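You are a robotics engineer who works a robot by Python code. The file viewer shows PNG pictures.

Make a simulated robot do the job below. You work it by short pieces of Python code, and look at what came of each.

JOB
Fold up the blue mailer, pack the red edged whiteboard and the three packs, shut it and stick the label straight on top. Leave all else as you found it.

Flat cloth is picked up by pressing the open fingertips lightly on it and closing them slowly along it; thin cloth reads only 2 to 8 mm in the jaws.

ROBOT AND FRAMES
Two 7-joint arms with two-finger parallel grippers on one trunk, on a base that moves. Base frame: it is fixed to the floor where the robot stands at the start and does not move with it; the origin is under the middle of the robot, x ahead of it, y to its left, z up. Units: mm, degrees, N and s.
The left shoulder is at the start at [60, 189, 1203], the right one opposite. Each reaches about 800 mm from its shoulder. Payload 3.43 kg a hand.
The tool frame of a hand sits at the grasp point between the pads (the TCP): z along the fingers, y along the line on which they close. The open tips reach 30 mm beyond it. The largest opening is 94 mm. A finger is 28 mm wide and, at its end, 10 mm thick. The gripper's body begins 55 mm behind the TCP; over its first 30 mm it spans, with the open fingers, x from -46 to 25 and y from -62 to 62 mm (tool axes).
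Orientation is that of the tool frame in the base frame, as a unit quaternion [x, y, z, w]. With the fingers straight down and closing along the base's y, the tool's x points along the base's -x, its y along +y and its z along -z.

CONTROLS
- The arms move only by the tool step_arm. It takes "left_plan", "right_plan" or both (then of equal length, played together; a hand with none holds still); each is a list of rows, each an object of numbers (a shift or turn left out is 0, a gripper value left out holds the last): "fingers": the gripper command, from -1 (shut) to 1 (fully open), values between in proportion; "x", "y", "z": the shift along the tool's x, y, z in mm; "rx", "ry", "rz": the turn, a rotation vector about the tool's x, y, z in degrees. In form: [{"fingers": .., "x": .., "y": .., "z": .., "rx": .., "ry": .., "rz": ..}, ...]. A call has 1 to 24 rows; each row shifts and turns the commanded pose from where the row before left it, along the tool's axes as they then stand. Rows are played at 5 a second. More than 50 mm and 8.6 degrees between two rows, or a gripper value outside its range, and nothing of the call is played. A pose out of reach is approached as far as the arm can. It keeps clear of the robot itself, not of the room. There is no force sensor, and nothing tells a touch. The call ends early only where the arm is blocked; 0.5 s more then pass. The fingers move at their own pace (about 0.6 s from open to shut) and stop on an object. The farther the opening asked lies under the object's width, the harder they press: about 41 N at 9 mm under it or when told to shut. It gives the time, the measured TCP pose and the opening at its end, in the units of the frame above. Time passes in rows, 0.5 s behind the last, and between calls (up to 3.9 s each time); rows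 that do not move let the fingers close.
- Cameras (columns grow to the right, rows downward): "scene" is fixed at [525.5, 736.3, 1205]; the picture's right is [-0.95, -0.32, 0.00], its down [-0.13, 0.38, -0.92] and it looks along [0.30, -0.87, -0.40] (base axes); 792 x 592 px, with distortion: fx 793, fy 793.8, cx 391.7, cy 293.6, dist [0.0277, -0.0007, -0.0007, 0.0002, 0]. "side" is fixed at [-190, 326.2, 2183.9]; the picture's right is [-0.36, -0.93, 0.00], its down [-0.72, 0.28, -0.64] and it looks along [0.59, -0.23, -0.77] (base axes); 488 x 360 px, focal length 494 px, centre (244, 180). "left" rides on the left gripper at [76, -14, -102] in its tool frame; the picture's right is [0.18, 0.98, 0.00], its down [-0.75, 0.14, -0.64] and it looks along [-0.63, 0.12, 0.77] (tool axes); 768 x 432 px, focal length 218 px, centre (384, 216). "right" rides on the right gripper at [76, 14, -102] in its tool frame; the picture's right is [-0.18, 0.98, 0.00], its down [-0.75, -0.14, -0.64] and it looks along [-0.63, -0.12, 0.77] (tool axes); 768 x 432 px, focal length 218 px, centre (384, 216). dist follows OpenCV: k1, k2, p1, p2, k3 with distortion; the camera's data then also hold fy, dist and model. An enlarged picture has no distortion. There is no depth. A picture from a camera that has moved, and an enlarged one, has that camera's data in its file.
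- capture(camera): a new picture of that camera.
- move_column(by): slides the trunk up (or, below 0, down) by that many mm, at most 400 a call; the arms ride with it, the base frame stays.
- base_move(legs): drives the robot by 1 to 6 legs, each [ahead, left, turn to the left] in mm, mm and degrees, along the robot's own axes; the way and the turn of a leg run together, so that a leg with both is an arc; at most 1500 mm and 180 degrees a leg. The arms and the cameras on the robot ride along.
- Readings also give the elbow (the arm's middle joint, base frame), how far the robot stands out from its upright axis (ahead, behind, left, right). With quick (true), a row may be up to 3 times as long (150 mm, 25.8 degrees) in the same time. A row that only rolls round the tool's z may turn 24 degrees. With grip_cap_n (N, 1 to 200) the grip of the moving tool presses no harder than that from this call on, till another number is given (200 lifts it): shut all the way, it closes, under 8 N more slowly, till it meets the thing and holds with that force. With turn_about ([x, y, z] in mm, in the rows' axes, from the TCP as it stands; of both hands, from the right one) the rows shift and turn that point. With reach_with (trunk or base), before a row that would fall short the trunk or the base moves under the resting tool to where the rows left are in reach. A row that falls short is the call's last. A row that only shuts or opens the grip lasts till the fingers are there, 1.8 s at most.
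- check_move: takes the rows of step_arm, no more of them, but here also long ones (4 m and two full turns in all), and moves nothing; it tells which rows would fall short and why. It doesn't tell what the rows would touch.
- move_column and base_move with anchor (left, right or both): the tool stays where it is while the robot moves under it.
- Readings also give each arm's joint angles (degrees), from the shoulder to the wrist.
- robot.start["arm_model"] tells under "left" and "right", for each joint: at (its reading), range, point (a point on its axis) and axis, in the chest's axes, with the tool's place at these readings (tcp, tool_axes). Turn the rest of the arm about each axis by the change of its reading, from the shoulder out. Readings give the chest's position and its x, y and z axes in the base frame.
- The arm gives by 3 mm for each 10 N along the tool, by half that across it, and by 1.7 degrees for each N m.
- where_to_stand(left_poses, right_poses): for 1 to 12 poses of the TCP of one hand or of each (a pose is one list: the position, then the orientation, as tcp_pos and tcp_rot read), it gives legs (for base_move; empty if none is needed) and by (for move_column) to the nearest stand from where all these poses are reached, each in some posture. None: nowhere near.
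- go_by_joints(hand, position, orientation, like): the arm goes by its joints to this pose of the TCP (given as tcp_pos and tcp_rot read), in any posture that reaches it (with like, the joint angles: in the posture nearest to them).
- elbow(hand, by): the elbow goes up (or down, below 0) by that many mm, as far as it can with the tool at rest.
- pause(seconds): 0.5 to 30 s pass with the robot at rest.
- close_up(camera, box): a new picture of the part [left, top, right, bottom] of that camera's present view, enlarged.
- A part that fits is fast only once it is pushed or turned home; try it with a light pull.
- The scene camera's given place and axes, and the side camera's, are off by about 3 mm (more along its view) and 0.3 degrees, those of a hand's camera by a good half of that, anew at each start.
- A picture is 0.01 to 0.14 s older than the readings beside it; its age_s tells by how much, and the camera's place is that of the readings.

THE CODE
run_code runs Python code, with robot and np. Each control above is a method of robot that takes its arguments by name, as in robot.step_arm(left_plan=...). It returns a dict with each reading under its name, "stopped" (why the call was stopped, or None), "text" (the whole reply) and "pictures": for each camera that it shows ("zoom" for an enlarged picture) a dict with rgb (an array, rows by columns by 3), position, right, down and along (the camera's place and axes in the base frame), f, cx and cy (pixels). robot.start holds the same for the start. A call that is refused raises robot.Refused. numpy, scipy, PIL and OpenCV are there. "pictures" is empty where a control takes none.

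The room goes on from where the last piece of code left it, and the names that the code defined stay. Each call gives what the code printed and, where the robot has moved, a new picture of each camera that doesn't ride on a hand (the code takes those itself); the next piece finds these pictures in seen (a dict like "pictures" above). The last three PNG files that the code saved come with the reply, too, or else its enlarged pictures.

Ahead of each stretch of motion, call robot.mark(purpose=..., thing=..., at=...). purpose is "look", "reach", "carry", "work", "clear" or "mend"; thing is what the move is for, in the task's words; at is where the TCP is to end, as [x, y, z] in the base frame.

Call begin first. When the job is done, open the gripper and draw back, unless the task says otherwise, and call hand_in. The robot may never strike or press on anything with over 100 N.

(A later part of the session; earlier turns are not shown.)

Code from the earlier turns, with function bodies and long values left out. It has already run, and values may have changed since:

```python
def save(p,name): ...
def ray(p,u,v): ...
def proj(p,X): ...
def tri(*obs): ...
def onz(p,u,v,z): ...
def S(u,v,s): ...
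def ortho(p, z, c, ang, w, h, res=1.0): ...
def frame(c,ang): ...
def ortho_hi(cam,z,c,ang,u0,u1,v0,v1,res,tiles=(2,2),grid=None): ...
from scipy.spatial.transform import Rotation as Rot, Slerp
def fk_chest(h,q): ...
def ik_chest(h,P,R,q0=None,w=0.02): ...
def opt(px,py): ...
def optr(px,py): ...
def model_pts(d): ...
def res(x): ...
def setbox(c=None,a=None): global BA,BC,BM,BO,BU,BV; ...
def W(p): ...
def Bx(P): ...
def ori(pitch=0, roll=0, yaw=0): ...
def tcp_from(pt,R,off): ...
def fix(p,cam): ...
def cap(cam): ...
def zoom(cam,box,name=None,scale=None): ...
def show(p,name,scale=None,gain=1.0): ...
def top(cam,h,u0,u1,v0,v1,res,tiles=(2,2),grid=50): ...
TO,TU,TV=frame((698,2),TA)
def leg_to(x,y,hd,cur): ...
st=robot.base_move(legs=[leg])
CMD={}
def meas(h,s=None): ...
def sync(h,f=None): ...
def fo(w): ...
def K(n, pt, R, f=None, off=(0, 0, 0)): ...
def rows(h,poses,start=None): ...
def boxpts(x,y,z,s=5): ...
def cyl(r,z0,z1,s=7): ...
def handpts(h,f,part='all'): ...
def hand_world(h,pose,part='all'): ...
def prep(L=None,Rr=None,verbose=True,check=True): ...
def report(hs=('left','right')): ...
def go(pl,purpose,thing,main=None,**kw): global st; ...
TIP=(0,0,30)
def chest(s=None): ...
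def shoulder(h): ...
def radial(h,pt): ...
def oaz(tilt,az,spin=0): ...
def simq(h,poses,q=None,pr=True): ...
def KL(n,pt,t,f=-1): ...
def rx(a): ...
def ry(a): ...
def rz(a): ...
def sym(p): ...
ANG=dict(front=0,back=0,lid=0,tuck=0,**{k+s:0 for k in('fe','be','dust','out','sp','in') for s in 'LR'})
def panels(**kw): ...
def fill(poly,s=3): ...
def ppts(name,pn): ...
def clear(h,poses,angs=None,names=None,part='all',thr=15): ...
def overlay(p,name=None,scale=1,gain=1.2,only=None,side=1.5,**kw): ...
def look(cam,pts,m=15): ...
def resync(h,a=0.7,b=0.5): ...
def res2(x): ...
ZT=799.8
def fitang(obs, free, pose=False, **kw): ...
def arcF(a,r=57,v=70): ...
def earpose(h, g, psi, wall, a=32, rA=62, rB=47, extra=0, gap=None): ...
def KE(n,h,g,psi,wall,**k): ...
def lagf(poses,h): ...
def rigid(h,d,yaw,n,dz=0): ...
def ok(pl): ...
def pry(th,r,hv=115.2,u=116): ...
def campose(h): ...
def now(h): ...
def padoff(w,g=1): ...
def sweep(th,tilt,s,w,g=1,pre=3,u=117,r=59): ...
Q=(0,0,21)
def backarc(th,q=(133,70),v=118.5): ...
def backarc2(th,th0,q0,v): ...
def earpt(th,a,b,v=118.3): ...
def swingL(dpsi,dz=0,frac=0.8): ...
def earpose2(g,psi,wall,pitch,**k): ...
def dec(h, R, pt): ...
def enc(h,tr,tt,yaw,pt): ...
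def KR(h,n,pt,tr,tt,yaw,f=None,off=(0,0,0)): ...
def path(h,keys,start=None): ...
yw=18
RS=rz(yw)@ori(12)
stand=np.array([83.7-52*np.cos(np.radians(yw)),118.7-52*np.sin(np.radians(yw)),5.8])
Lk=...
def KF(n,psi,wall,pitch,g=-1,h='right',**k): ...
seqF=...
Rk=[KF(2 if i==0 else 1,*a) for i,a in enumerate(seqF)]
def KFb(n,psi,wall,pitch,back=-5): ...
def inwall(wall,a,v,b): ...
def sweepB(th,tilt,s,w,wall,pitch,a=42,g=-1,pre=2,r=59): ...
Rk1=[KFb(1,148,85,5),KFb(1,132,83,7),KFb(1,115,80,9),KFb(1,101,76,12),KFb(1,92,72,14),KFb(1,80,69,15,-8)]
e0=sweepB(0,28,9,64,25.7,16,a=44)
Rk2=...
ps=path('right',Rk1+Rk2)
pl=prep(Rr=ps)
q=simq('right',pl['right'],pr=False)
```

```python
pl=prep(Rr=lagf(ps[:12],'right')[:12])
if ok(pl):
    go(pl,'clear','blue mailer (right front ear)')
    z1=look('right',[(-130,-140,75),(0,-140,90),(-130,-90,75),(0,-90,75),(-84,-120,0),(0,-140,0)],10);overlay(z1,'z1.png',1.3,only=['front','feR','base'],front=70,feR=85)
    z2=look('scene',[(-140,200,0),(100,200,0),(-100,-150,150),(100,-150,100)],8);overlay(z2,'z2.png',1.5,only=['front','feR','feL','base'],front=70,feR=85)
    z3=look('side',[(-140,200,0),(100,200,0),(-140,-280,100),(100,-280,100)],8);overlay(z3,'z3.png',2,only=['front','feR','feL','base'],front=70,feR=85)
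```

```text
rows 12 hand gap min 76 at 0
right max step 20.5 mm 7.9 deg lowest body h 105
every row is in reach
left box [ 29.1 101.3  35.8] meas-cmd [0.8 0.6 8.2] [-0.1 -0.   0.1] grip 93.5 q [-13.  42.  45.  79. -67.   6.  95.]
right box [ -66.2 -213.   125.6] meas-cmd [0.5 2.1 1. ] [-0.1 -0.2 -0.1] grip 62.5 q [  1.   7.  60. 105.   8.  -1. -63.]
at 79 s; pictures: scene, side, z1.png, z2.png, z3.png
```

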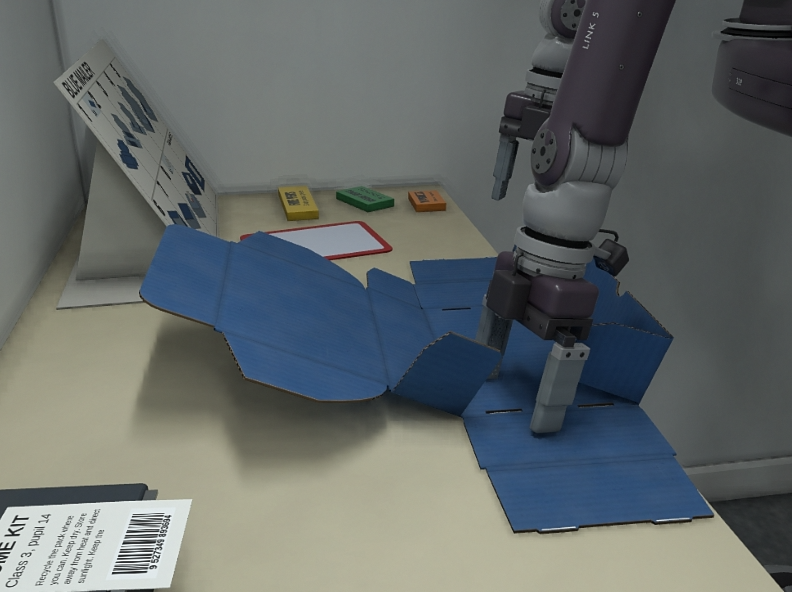

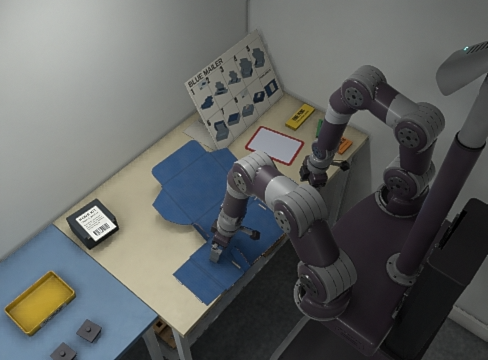

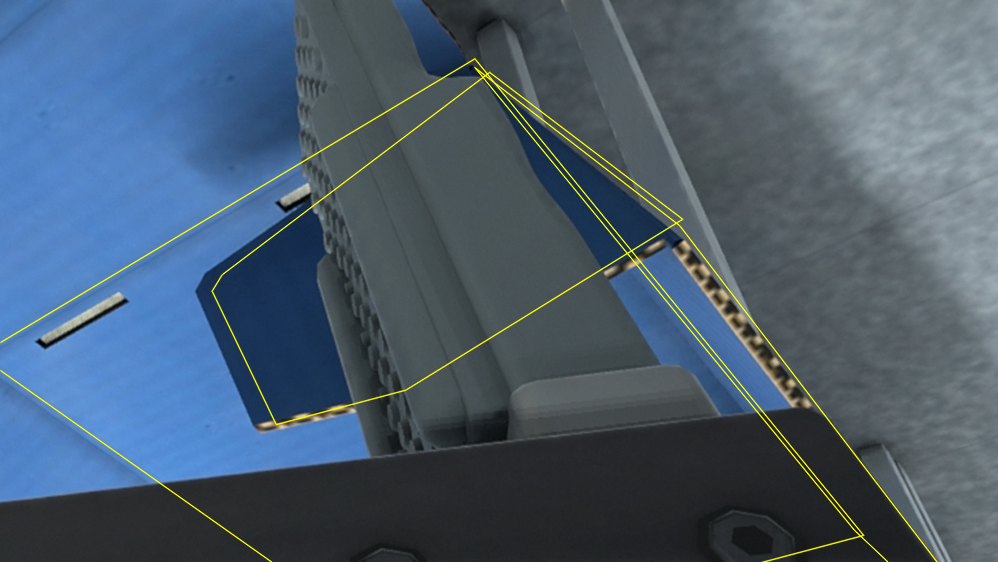

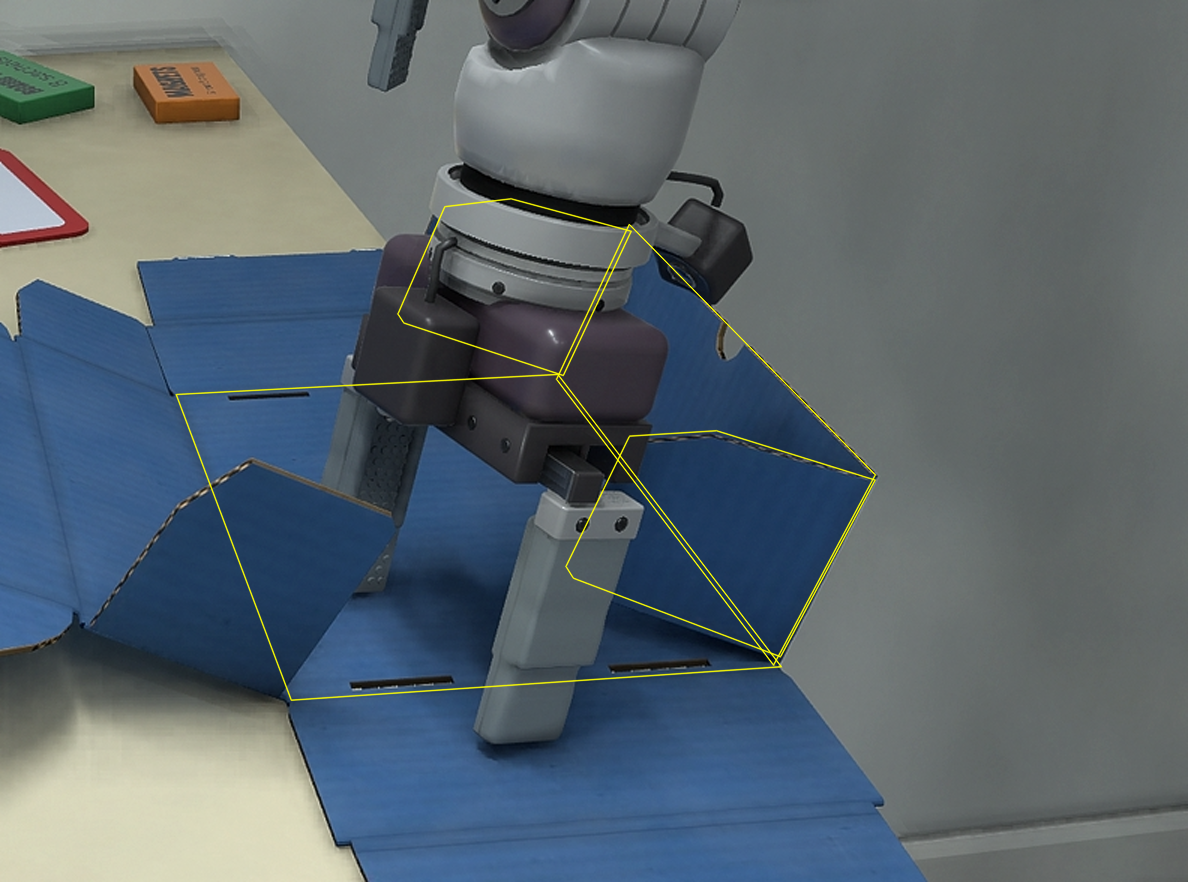

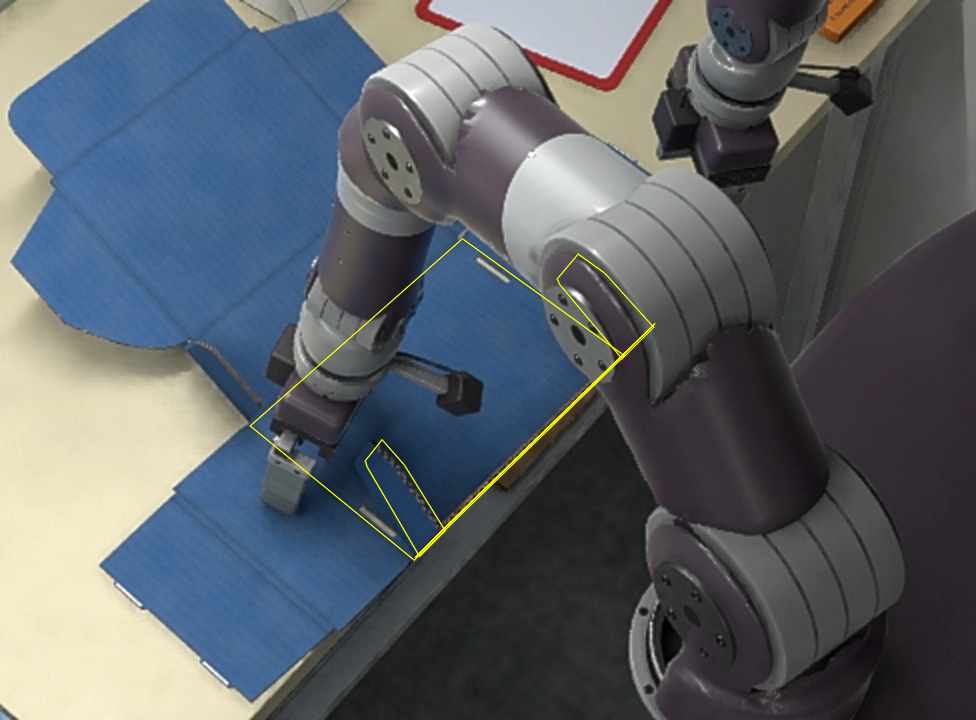

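```python
ANG.update(front=71.5,feR=84,feL=102)
resync('right',0.5,0.3)
Rk2=[KR('right',5,(45,-205,80),8,8,24,fo(64),TIP),K(5,e0[0]+[0,-15,9],e0[1],e0[2],e0[3]),K(2,e0[0]+[0,-5,0],e0[1],e0[2],e0[3])]
pl=prep(Rr=Rk2)
if ok(pl):
    go(pl,'reach','blue mailer (right back ear)')
    P,R=meas('right');print(Bx(P+R@np.array(e0[3])))
    z1=look('right',[(84,-215,0),(160,-215,30),(84,-110,0),(160,-110,40)],10);overlay(z1,'z1.png',1.3,only=['back','beR','outR'])
    z2=look('scene',[(84,-215,0),(160,-215,60),(84,-110,0),(160,-110,40)],10);overlay(z2,'z2.png',1.3,only=['back','beR','outR'])
```

```text
rows 12 hand gap min 182 at 11
right max step 24.7 mm 7.7 deg lowest body h 72
every row is in reach
left box [ 29.2 101.4  35.7] meas-cmd [0.9 0.7 8.1] [-0.2  0.1  0.1] grip 93.5 q [-13.  42.  45.  80. -67.   6.  95.]
right box [ 117.5 -181.    50.5] meas-cmd [ 0.9 -0.2 -1.6] [-0.2  0.2  0.1] grip 64.2 q [ 10.  45.  59.  46.  61.  34. -65.]
[ 128.84792881 -195.30967239   10.59353432]
at 82 s; pictures: scene, side, z1.png, z2.png
```

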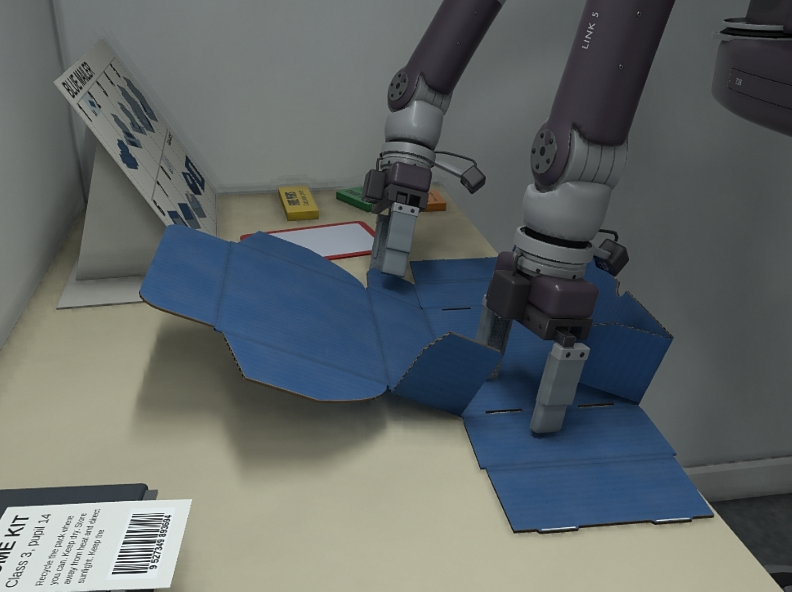

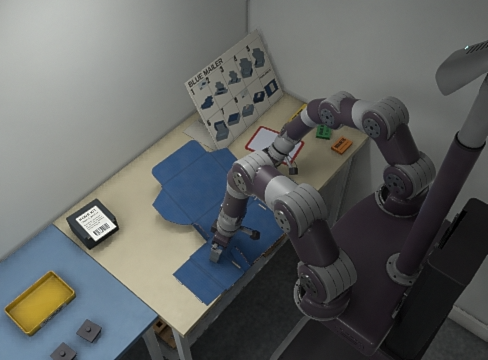

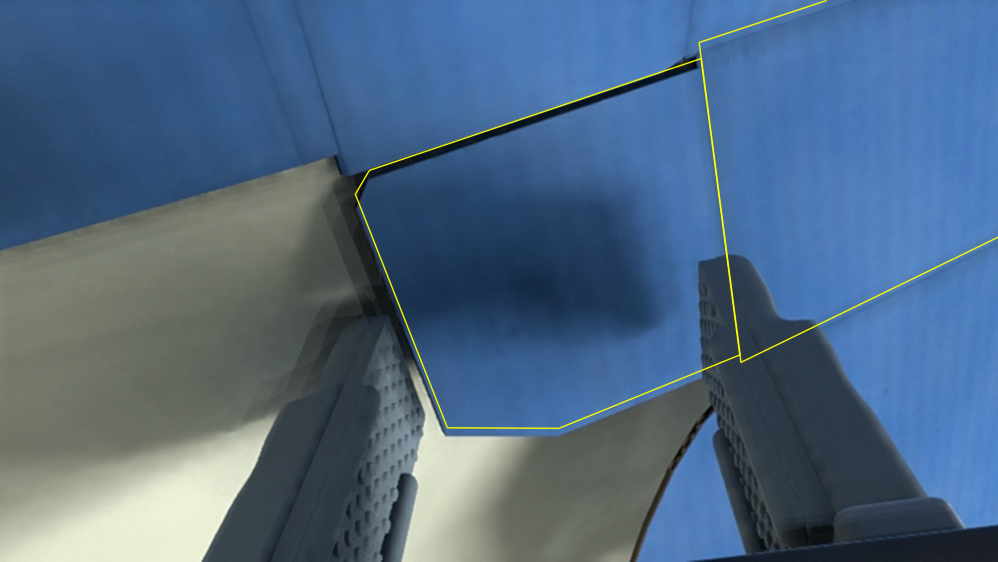

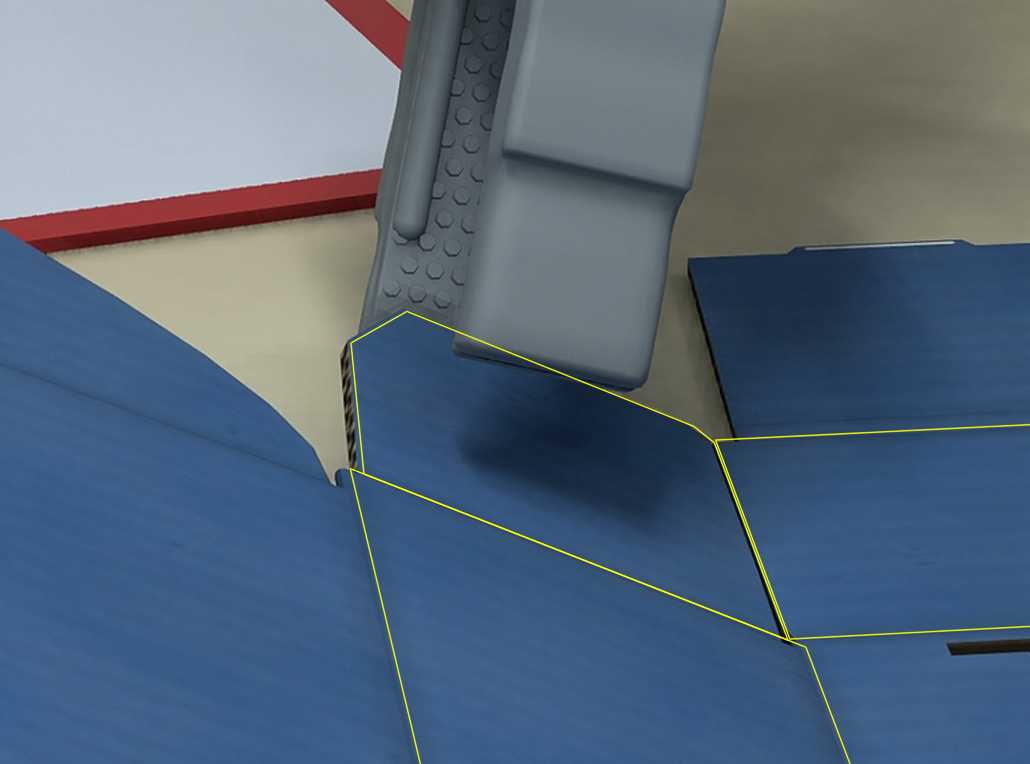

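```python
seqB=[(0,28,9,64,25.7,16,44),(8,28,10,64,25.7,17,43),(20,28,12,64,25.7,19,42),(34,28,14,64,25.7,20,41),(48,28,16,64,25.7,20,40),(62,28,17,62,25.7,20,39),(78,28,None,58,25.7,20,38),(95,28,None,52,25,20,38),(111,27,None,46,23,19,38),(126,25,None,42,20,17,38),(139,23,None,40,16,15,38),(149,21,None,40,13,12,38),(155,20,None,40,11,11,38),(157,20,None,40,10,10,38)]
Rk=[K(2 if i==0 else 1,*sweepB(*a)) for i,a in enumerate(seqB)]
pl=prep(Rr=lagf(path('right',Rk),'right'))
if ok(pl):
    go(pl,'work','blue mailer (right back ear)')
    z1=look('right',[(84,-130,0),(170,-130,30),(84,-30,0),(170,-30,50)],10);overlay(z1,'z1.png',1.3,only=['back','beR','outR'],back=10,beR=157,side=-1.5)
    z2=look('scene',[(84,-130,0),(330,130,60),(84,130,0),(330,-130,100)],10);overlay(z2,'z2.png',1.5,only=['back','beR','beL','lid'],back=10,beR=157)
```

```text
rows 16 hand gap min 76 at 14
right max step 18.1 mm 3.6 deg lowest body h 72
every row is in reach
left box [ 29.2 101.4  35.7] meas-cmd [0.9 0.7 8.1] [-0.2  0.1  0.1] grip 93.5 q [-13.  43.  45.  80. -67.   6.  95.]
right box [111.2 -55.2  67.3] meas-cmd [ 0.7  0.4 -2.2] [-0.2  0.1 -0. ] grip 39.6 q [-10.  47.  42.  61.  49.  23. -34.]
at 86 s; pictures: scene, side, z1.png, z2.png
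```

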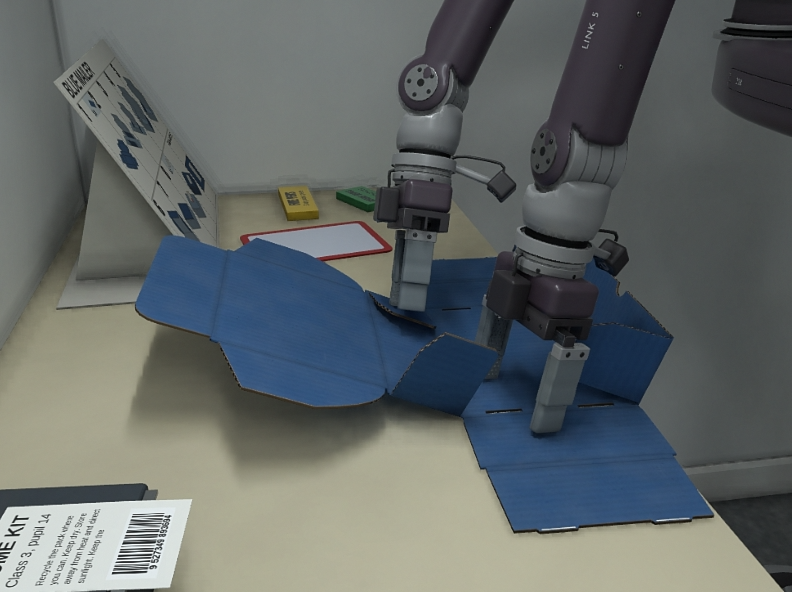

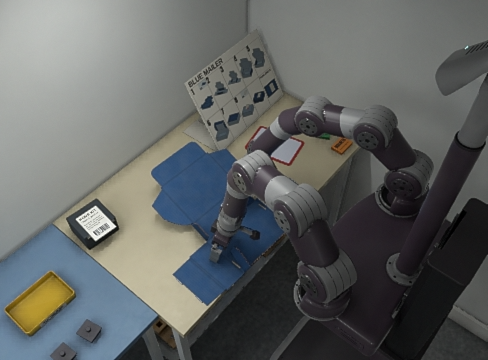

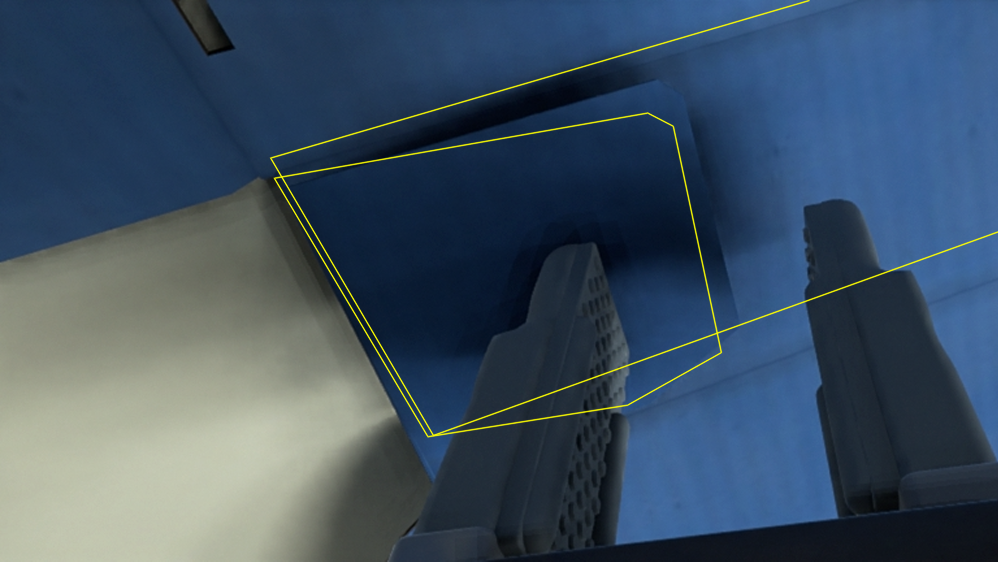

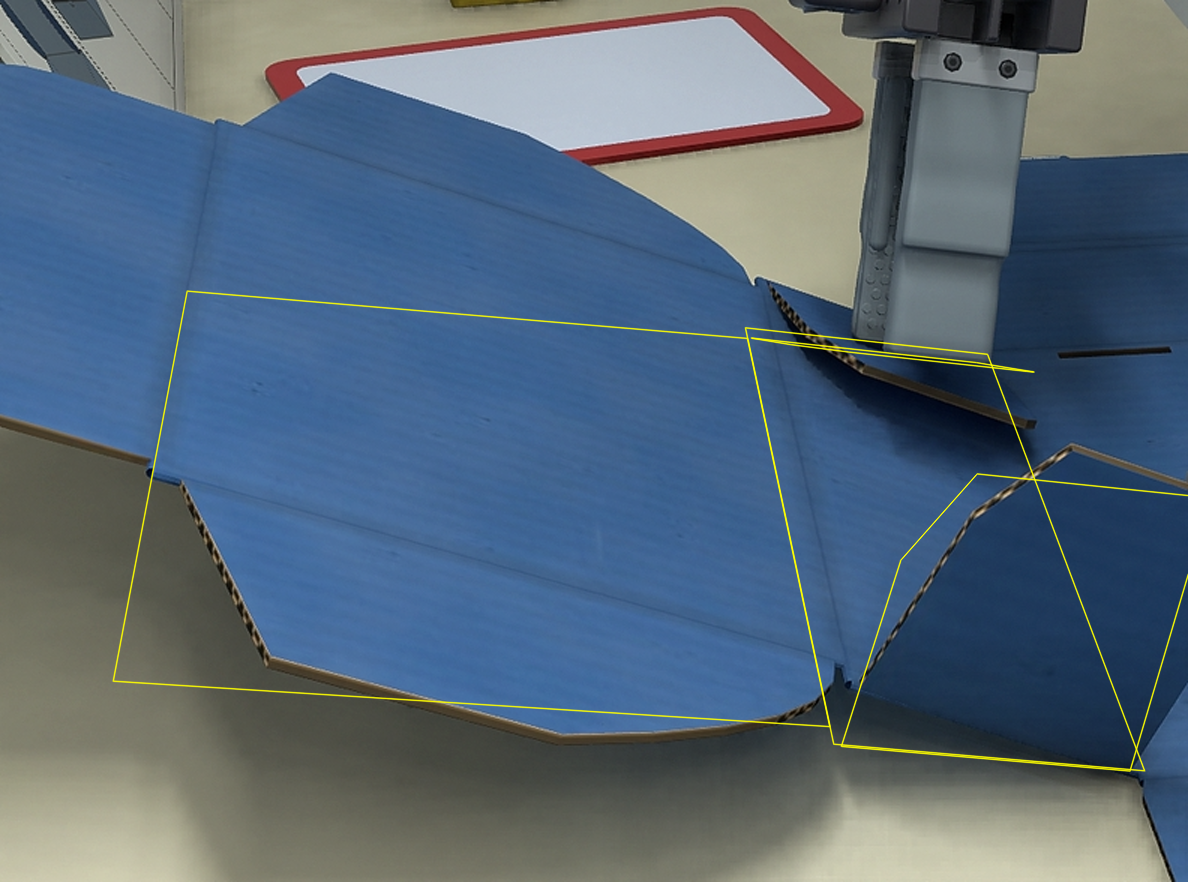

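```python
x_=fitang([(z2,S(862,369,1.5),'beR',(56.7,79,0)),(z2,S(1025,423,1.5),'beR',(6,79,0)),(z2,S(758,279,1.5),'back',(74.7,-117.2,1.5)),(z2,S(848,683,1.5),'back',(74.7,117.2,1.5)),(z2,S(1072,447,1.5),'beL',(56.7,79,0)),(z2,S(150,470,1.5),'lid',(163.5,109.5,1.5))],['back','beR','beL','lid'],back=22,beR=170)
resync('right',0.6,0.3)
wb=25.5
Rk=[K(2,*sweepB(140,18,None,44,24,9,34)),K(2,*sweepB(112,11,None,50,wb,5,31)),K(2,*sweepB(88,4,None,52,wb,1,29,r=62)),K(2,inwall(wb,29,-116,70),ori(-3,0,0),fo(44),Q)]
pl=prep(Rr=Rk);print(inwall(wb,29,-116,70))
if ok(pl):
    go(pl,'reach','blue mailer (right back ear)')
    z1=look('right',[(40,-140,0),(160,-140,30),(40,-90,100),(160,-90,100),(40,-140,100)],10);overlay(z1,'z1.png',1.3,only=['back','beR'],back=wb,beR=95)
    z2=look('scene',[(40,-130,0),(330,130,60),(84,130,0),(330,-130,100),(40,-130,130)],10);overlay(z2,'z2.png',1.5,only=['back','beR','beL','lid'],back=wb,beR=95)
```

```text
{'back': np.float64(22.5), 'beR': np.float64(169.6), 'beL': np.float64(81.1), 'lid': np.float64(-1.0)} res mm [ 0.6  0.4  1.6  0.4  0.7 -0.   1.4  0.3 -0.8  0.2  1.7  0.6]
rows 8 hand gap min 73 at 1
right max step 14.5 mm 4.6 deg lowest body h 110
every row is in reach
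[  79.73919647 -116.           78.66579171]
left box [ 29.2 101.4  35.7] meas-cmd [0.9 0.7 8.1] [-0.2  0.1  0.1] grip 93.5 q [-13.  43.  45.  80. -67.   6.  95.]
right box [  80.7 -116.7   98.2] meas-cmd [-0.1 -0.7 -1.4] [0.  0.1 0. ] grip 44.2 q [-11.  49.  25.  74.   1.  35.  12.]
at 88 s; pictures: scene, side, z1.png, z2.png
```

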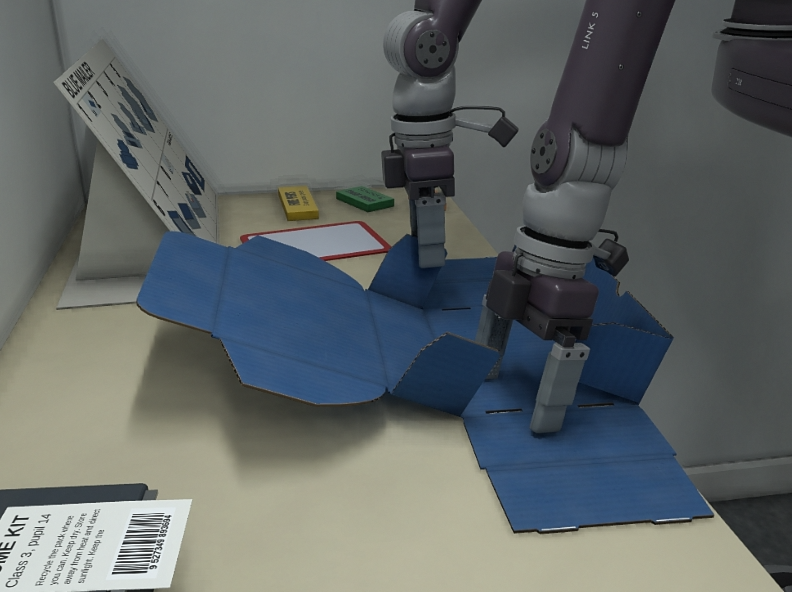

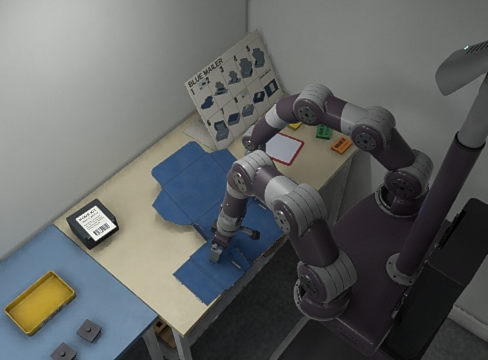

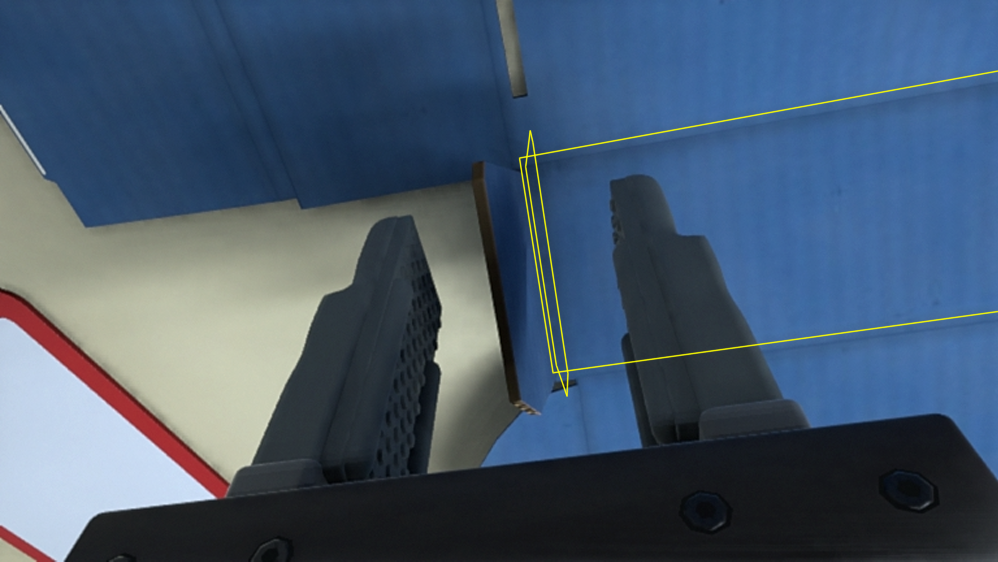

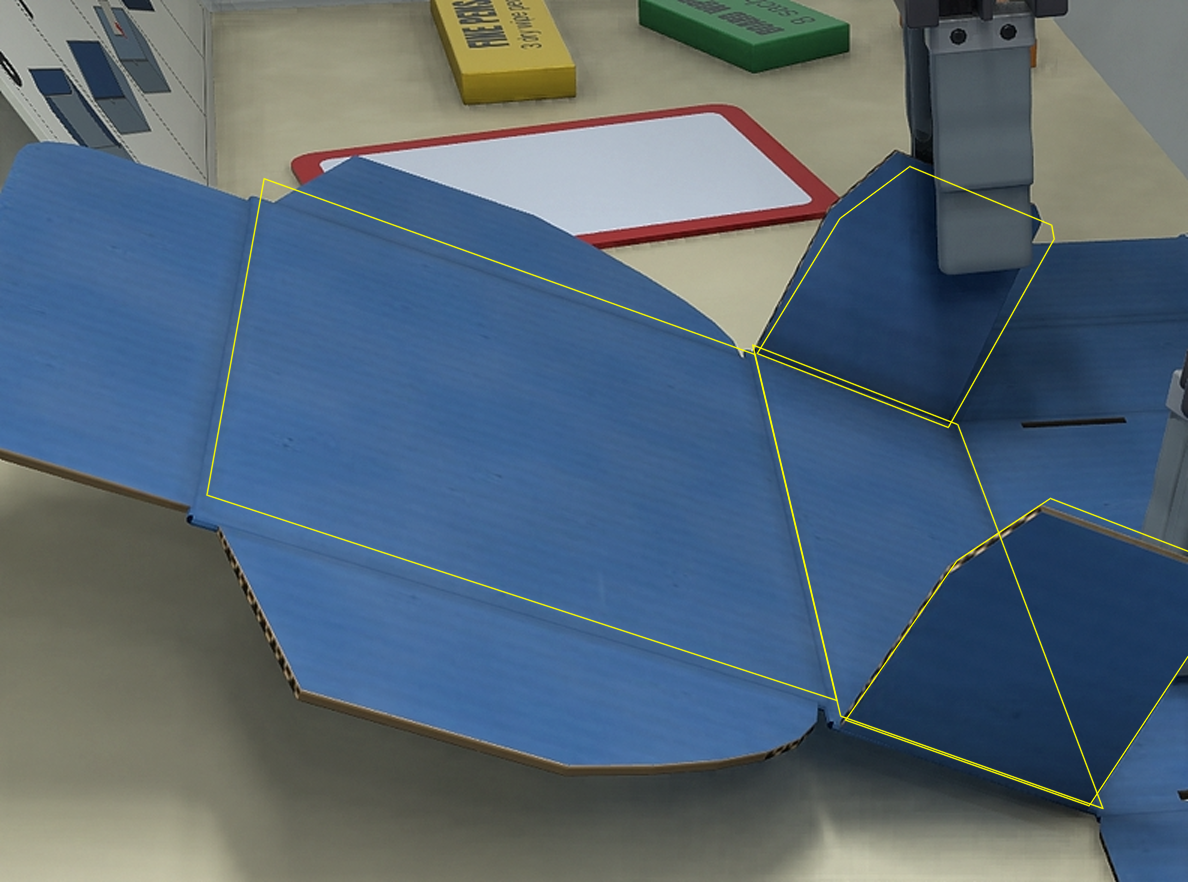

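```python
x_=fitang([(z2,S(897,153,1.5),'beR',(56.7,79,1.5)),(z2,S(833,724,1.5),'back',(74.7,117.2,1.5)),(z2,S(1043,508,1.5),'beL',(56.7,79,0)),(z2,S(190,519,1.5),'lid',(163.5,109.5,1.5)),(z1,S(516,401,1.3),'beR',(56.7,79,0))],['back','beR','beL','lid'],back=23,beR=86)
ANG.update(back=x_[0],beR=x_[1],beL=x_[2]);w0=x_[0];dl=4
def gripB(wall,beta,a=50,b=68):
    pt=inwall(wall,0,-117.2,0)+ry(-wall)@rx(dl)@np.array([a,-1.0,b]);return pt,ry(-wall)@rx(dl)@ori(-beta)
b0=w0+12
Rk1=[K(3,*gripB(w0,b0),fo(26)),K(3,*gripB(w0,b0),-1)]
ws=[w0+3,w0+9,w0+16,w0+23,w0+30,w0+37,w0+43,72,77,81,84.5,87]
Rk2=[K(1,*gripB(w_,max(b0,w_-29)),-1) for w_ in ws]
pl=prep(Rr=Rk1+Rk2)
clear('right',pl['right'],[dict(back=w0)]*6+[dict(back=w_) for w_ in ws],names=['front','feR','lid','dustR','back','base'],thr=20)
q=simq('right',pl['right'],pr=False);print(np.round(q)[::2])
```

```text
{'back': np.float64(23.6), 'beR': np.float64(86.8), 'beL': np.float64(80.9), 'lid': np.float64(-1.3)} res mm [-0.7  0.7  0.7 -0.1 -1.   0.2  1.5  0.5 -0.4 -2.6]
rows 18 hand gap min 108 at 17
right max step 11.8 mm 7.0 deg lowest body h 88
every row is in reach
15 tip [  39. -122.   37.] {'feR': 17.6}
16 tip [  36. -122.   33.] {'front': 19.3, 'feR': 13.4}
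17 tip [  33. -122.   30.] {'front': 18.0, 'feR': 10.4}
[[ -9.  54.  22.  69.   4.  41.   8.]
 [ -7.  63.  17.  60.   7.  52.   3.]
 [ -7.  63.  17.  60.   7.  52.   3.]
 [ -8.  59.  20.  64.   7.  46.   3.]
 [ -9.  46.  30.  78.   6.  22.   3.]
 [-11.  40.  34.  93.  11.  -5.  -0.]
 [-14.  38.  42.  98.  11. -26.   2.]
 [-15.  39.  43.  98.  12. -29.   2.]
 [-16.  39.  44.  98.  13. -31.   2.]]
at 88 s; pictures: scene, side
```

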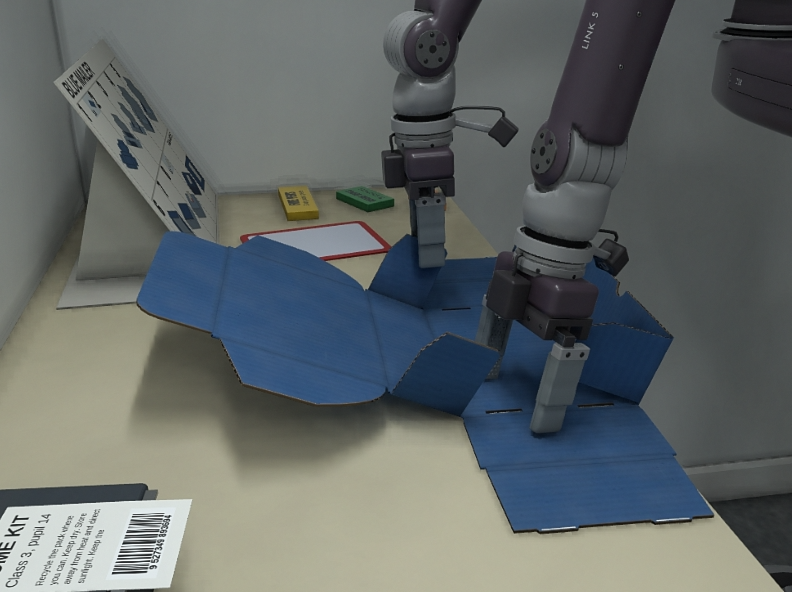

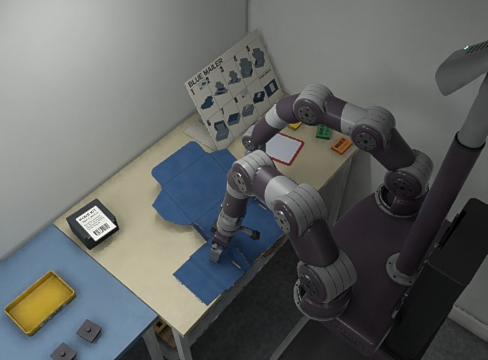

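```python
pl=prep(Rr=Rk1)
if ok(pl):
    go(pl,'reach','blue mailer (right back ear)',grip_cap_n=22)
    pl=prep(Rr=Rk2)
    if ok(pl) and 2<st['right_grip_width']<9:
        go(pl,'work','blue mailer (back wall)')
        zb=look('scene',[(-40,150,0),(120,150,0),(-40,70,130),(120,130,130)],8);overlay(zb,'z3.png',1.5,gain=1.5,only=['beL','base'],back=85)
        show(cap('left'),'z1.png');show(cap('right'),'z2.png')
```

```text
rows 6 hand gap min 128 at 0
right max step 11.8 mm 4.3 deg lowest body h 131
every row is in reach
left box [ 29.2 101.4  35.7] meas-cmd [0.9 0.7 8.1] [-0.3  0.   0.1] grip 93.5 q [-13.  43.  45.  80. -67.   6.  95.]
right box [ 102.4 -124.4   85.5] meas-cmd [ 0.  -1.4  0.4] [0.3 0.1 0.4] grip 6.5 q [-7. 62. 18. 60.  7. 52.  2.]
rows 12 hand gap min 108 at 11
right max step 10.3 mm 7.0 deg lowest body h 88
every row is in reach
left box [ 28.9 101.1  35.8] meas-cmd [0.6 0.4 8.2] [-0.1  0.  -0.4] grip 93.5 q [-13.  43.  45.  80. -67.   6.  95.]
right box [  18.4 -123.1   59.2] meas-cmd [-0.2 -0.1  2.7] [ 0.3 -1.   0.4] grip 6.5 q [-16.  37.  48.  97.  12. -32.   2.]
at 93 s; pictures: scene, side, z3.png, z1.png, z2.png
```

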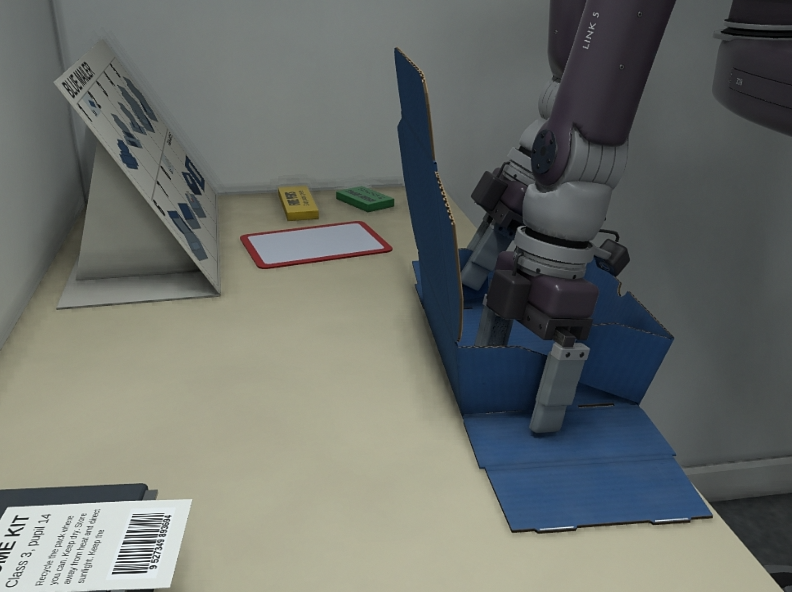

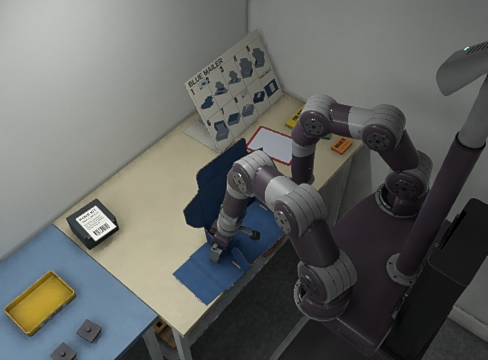

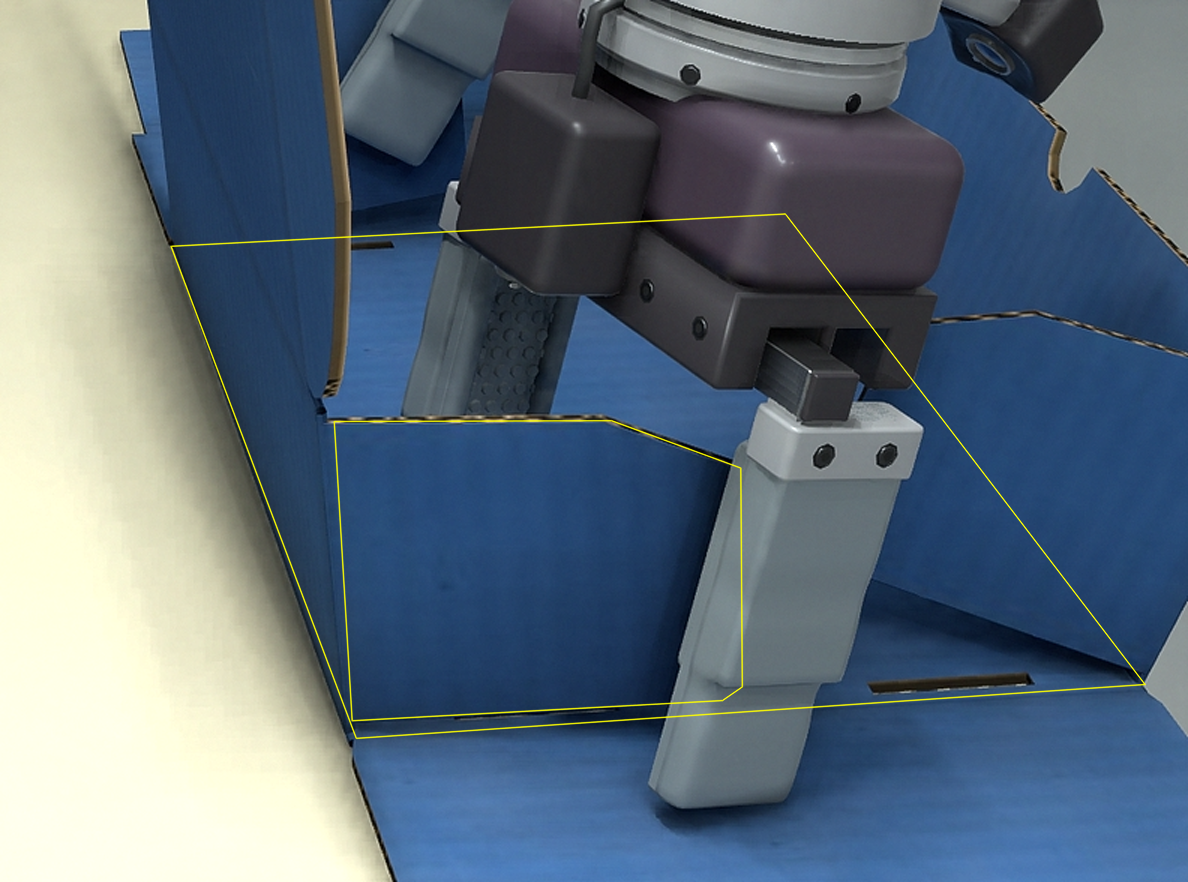

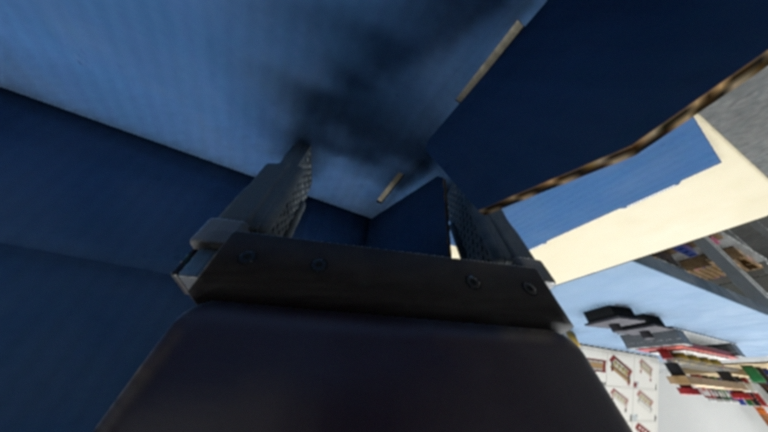

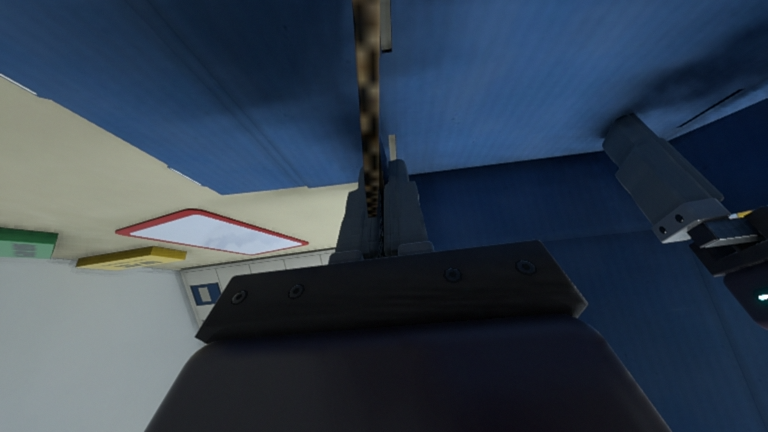

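```python
P,R,f=CMD['left']
Lk=[(2,P+[0,0,8.],R,1),(5,P+[0,0,8.3],R,-1),(2,P+[0,0,8.3],R,-1),(3,P+[0,0,-1.],R,-1)]
Pr,Rr_,fr=CMD['right'];Rt=Rot.from_rotvec(-BV*np.radians(1.8)).as_matrix();c=W((83.7,0,3))
Rk=[(3,c+Rt@(Pr-c),Rt@Rr_,-1)]
pl=prep(Lk,Rk)
if ok(pl):
    go(pl,'reach','blue mailer (left back ear)',grip_cap_n=200)
    zb=look('scene',[(-40,150,0),(120,150,0),(-40,70,130),(120,130,130)],8);overlay(zb,'z3.png',1.5,gain=1.5,only=['beL','base'],back=85,beL=108)
    show(cap('left'),'z1.png')
    show(top('right',3,-120,120,-300,100,0.5,(2,2)),'z2.png',gain=1.3)
```

```text
rows 12 hand gap min 107 at 11
left max step 4.6 mm 0.0 deg lowest body h 75
right max step 1.1 mm 0.7 deg lowest body h 82
every row is in reach
left box [ 28.2 100.3  34.6] meas-cmd [-0.2 -0.4  8. ] [ 0.8  0.1 -1.3] grip 6.6 q [-14.  42.  46.  79. -67.   7.  94.]
right box [  17.1 -124.4   55.4] meas-cmd [ 0.1 -1.5  1. ] [-0.1 -0.3  0.5] grip 6.5 q [-16.  38.  48.  97.  13. -34.   1.]
at 97 s; pictures: scene, side, z3.png, z1.png, z2.png
```

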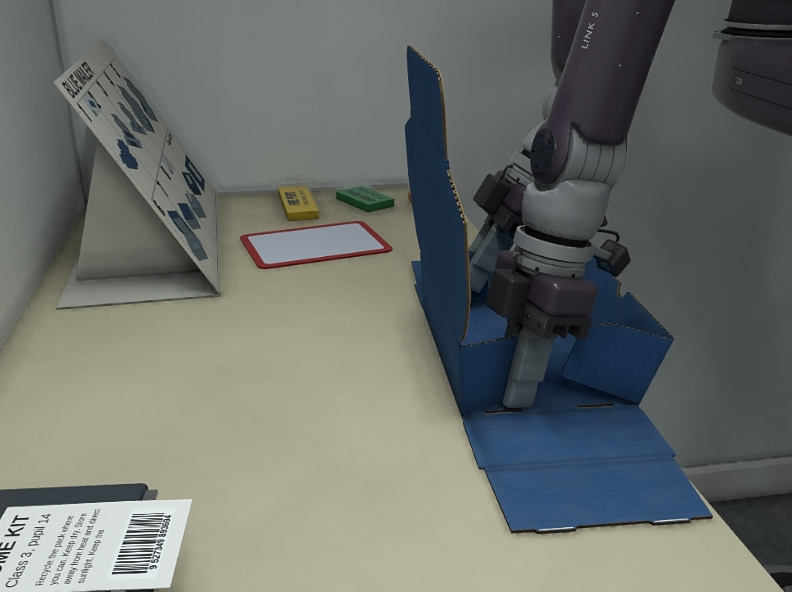

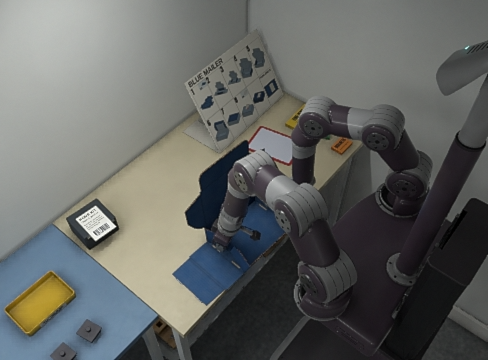

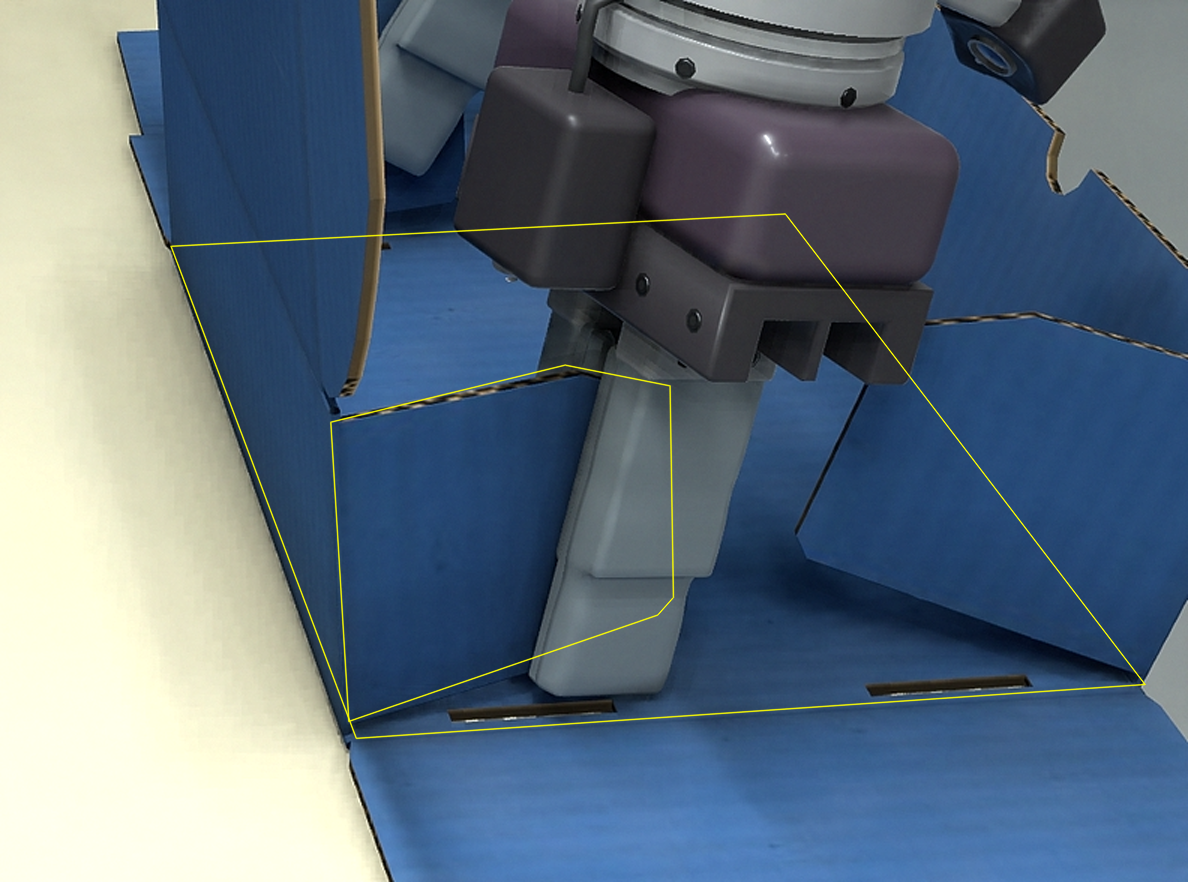

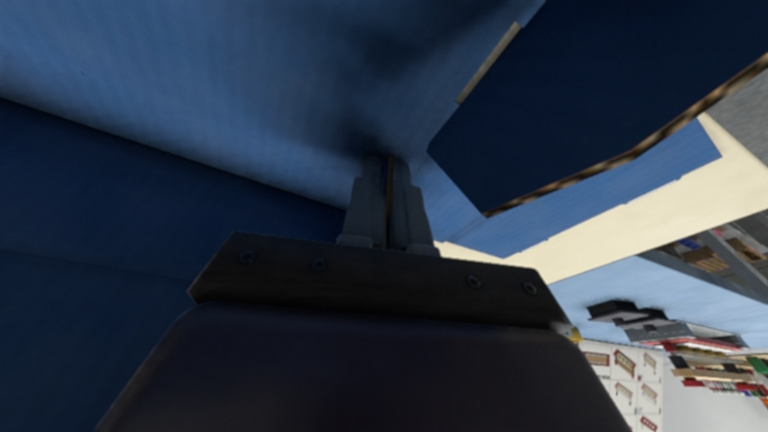

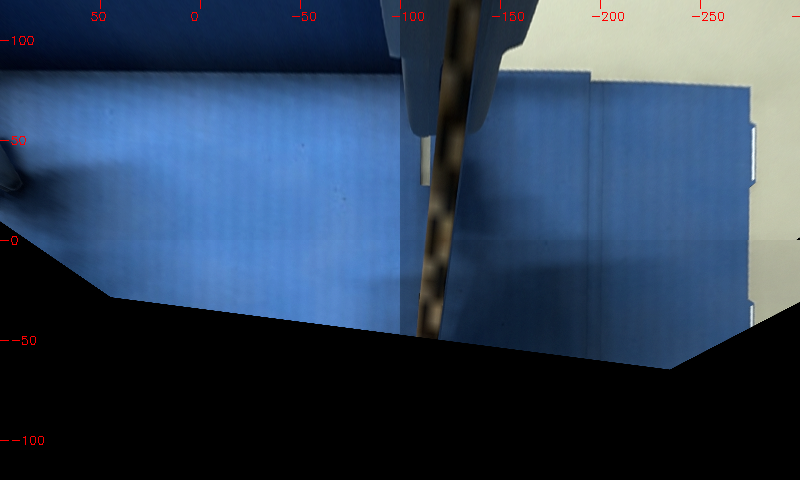

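```python
ANG.update(back=88,beL=108,beR=86.5)
def BBo(w,g=-1): return (0,-g*(w/2+10),30)
def flap(n,u,v,h_,tilt,w=0,pitch=0,g=-1,off=None):
    # v given as distance from the centre line; g=-1 right side
    return K(n,(u,g*v,h_),ry(-pitch)@ori(0,-g*tilt,0),fo(w),off or BBo(w,g))
def pol(r,a): return 120+r*np.cos(np.radians(a)),1.5+r*np.sin(np.radians(a))
P,R,f=CMD['right']
Rk1=[(2,P,R,fo(30)),KR('right',5,(12,-128,100),8,0,0,fo(30),TIP),KR('right',4,(-35,-230,108),2,20,0,fo(10),TIP),flap(5,-83,296,14,43,0,6),flap(4,-80,254,-37,45,0,6)]
lift=[(-80,253.5,-25,45,6),(-80,252,-8,45,6),(-78,248,11,45,5),(-72,239,33,45,4),(-62,227,54,45,3),(-48,*pol(115,39),44,2),(-33,*pol(112,51),42,1),(-20,*pol(109,64),40,0),(-10,*pol(107,77),38,0),(-5,*pol(106,88),36,0),(-4,*pol(105,97),35,0),(-4,*pol(104.5,102.5),35,0)]
Rk2=[flap(1,u,v,h_,t_,0,p_) for u,v,h_,t_,p_ in lift]
pl=prep(Rr=Rk1);clear('right',pl['right'],thr=10);ok(pl)
tb=[(hand_world('right',p)-TO)@np.array([TU,TV,[0,0,1]]).T for p in path('right',Rk1+Rk2)]
print('nearest u to table below h=3:',[round(t_[t_[:,2]<ZT+3][:,0].max()) for t_ in tb if (t_[:,2]<ZT+3).any()])
print('edge',(W((-76,277,0))-TO)@TU,(W((-72.5+0,0,0))-TO)@TU)
ps=path('right',Rk1+Rk2);q=simq('right',ps,pr=False);print(np.round(q)[::2]);ok({'right':ps})
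```

```text
rows 20 hand gap min 107 at 0
right max step 38.6 mm 6.3 deg lowest body h -19
every row is in reach
0 tip [  32. -122.   29.] {'feR': 6.5, 'beR': 4.4}
1 tip [  32. -122.   29.] {'feR': 6.5}
18 tip [ -80. -271.  -35.] {'inR': 5.6}
19 tip [ -79. -261.  -44.] {'inR': 4.9}
nearest u to table below h=3: [-144, -143, -142, -137, -137, -136, -139, -137]
edge -120.77783007109298 -132.38929251781366
[[-16.  39.  48.  96.  13. -34.   1.]
 [-16.  37.  47.  98.  14. -30.   1.]
 [-14.  33.  37. 103.  22. -11.  -7.]
 [-12.  51.  -7. 125.   1.   3.  13.]
 [  0.  33.  24. 110.  46.  13. -43.]
 [ 19.  27.  35. 105.  54.  25. -68.]
 [ 33.  36.  38.  97.  52.  36. -81.]
 [ 44.  51.  37.  85.  48.  45. -90.]
 [ 46.  61.  37.  77.  49.  47. -94.]
 [ 42.  66.  38.  74.  55.  46. -96.]
 [ 41.  64.  39.  75.  56.  46. -97.]
 [ 40.  57.  40.  82.  56.  46. -95.]
 [ 35.  49.  39.  88.  57.  47. -89.]
 [ 26.  42.  37.  92.  60.  46. -80.]
 [ 15.  38.  35.  95.  63.  42. -72.]
 [  7.  37.  35.  95.  68.  38. -69.]]
at 97 s; pictures: scene, side
```

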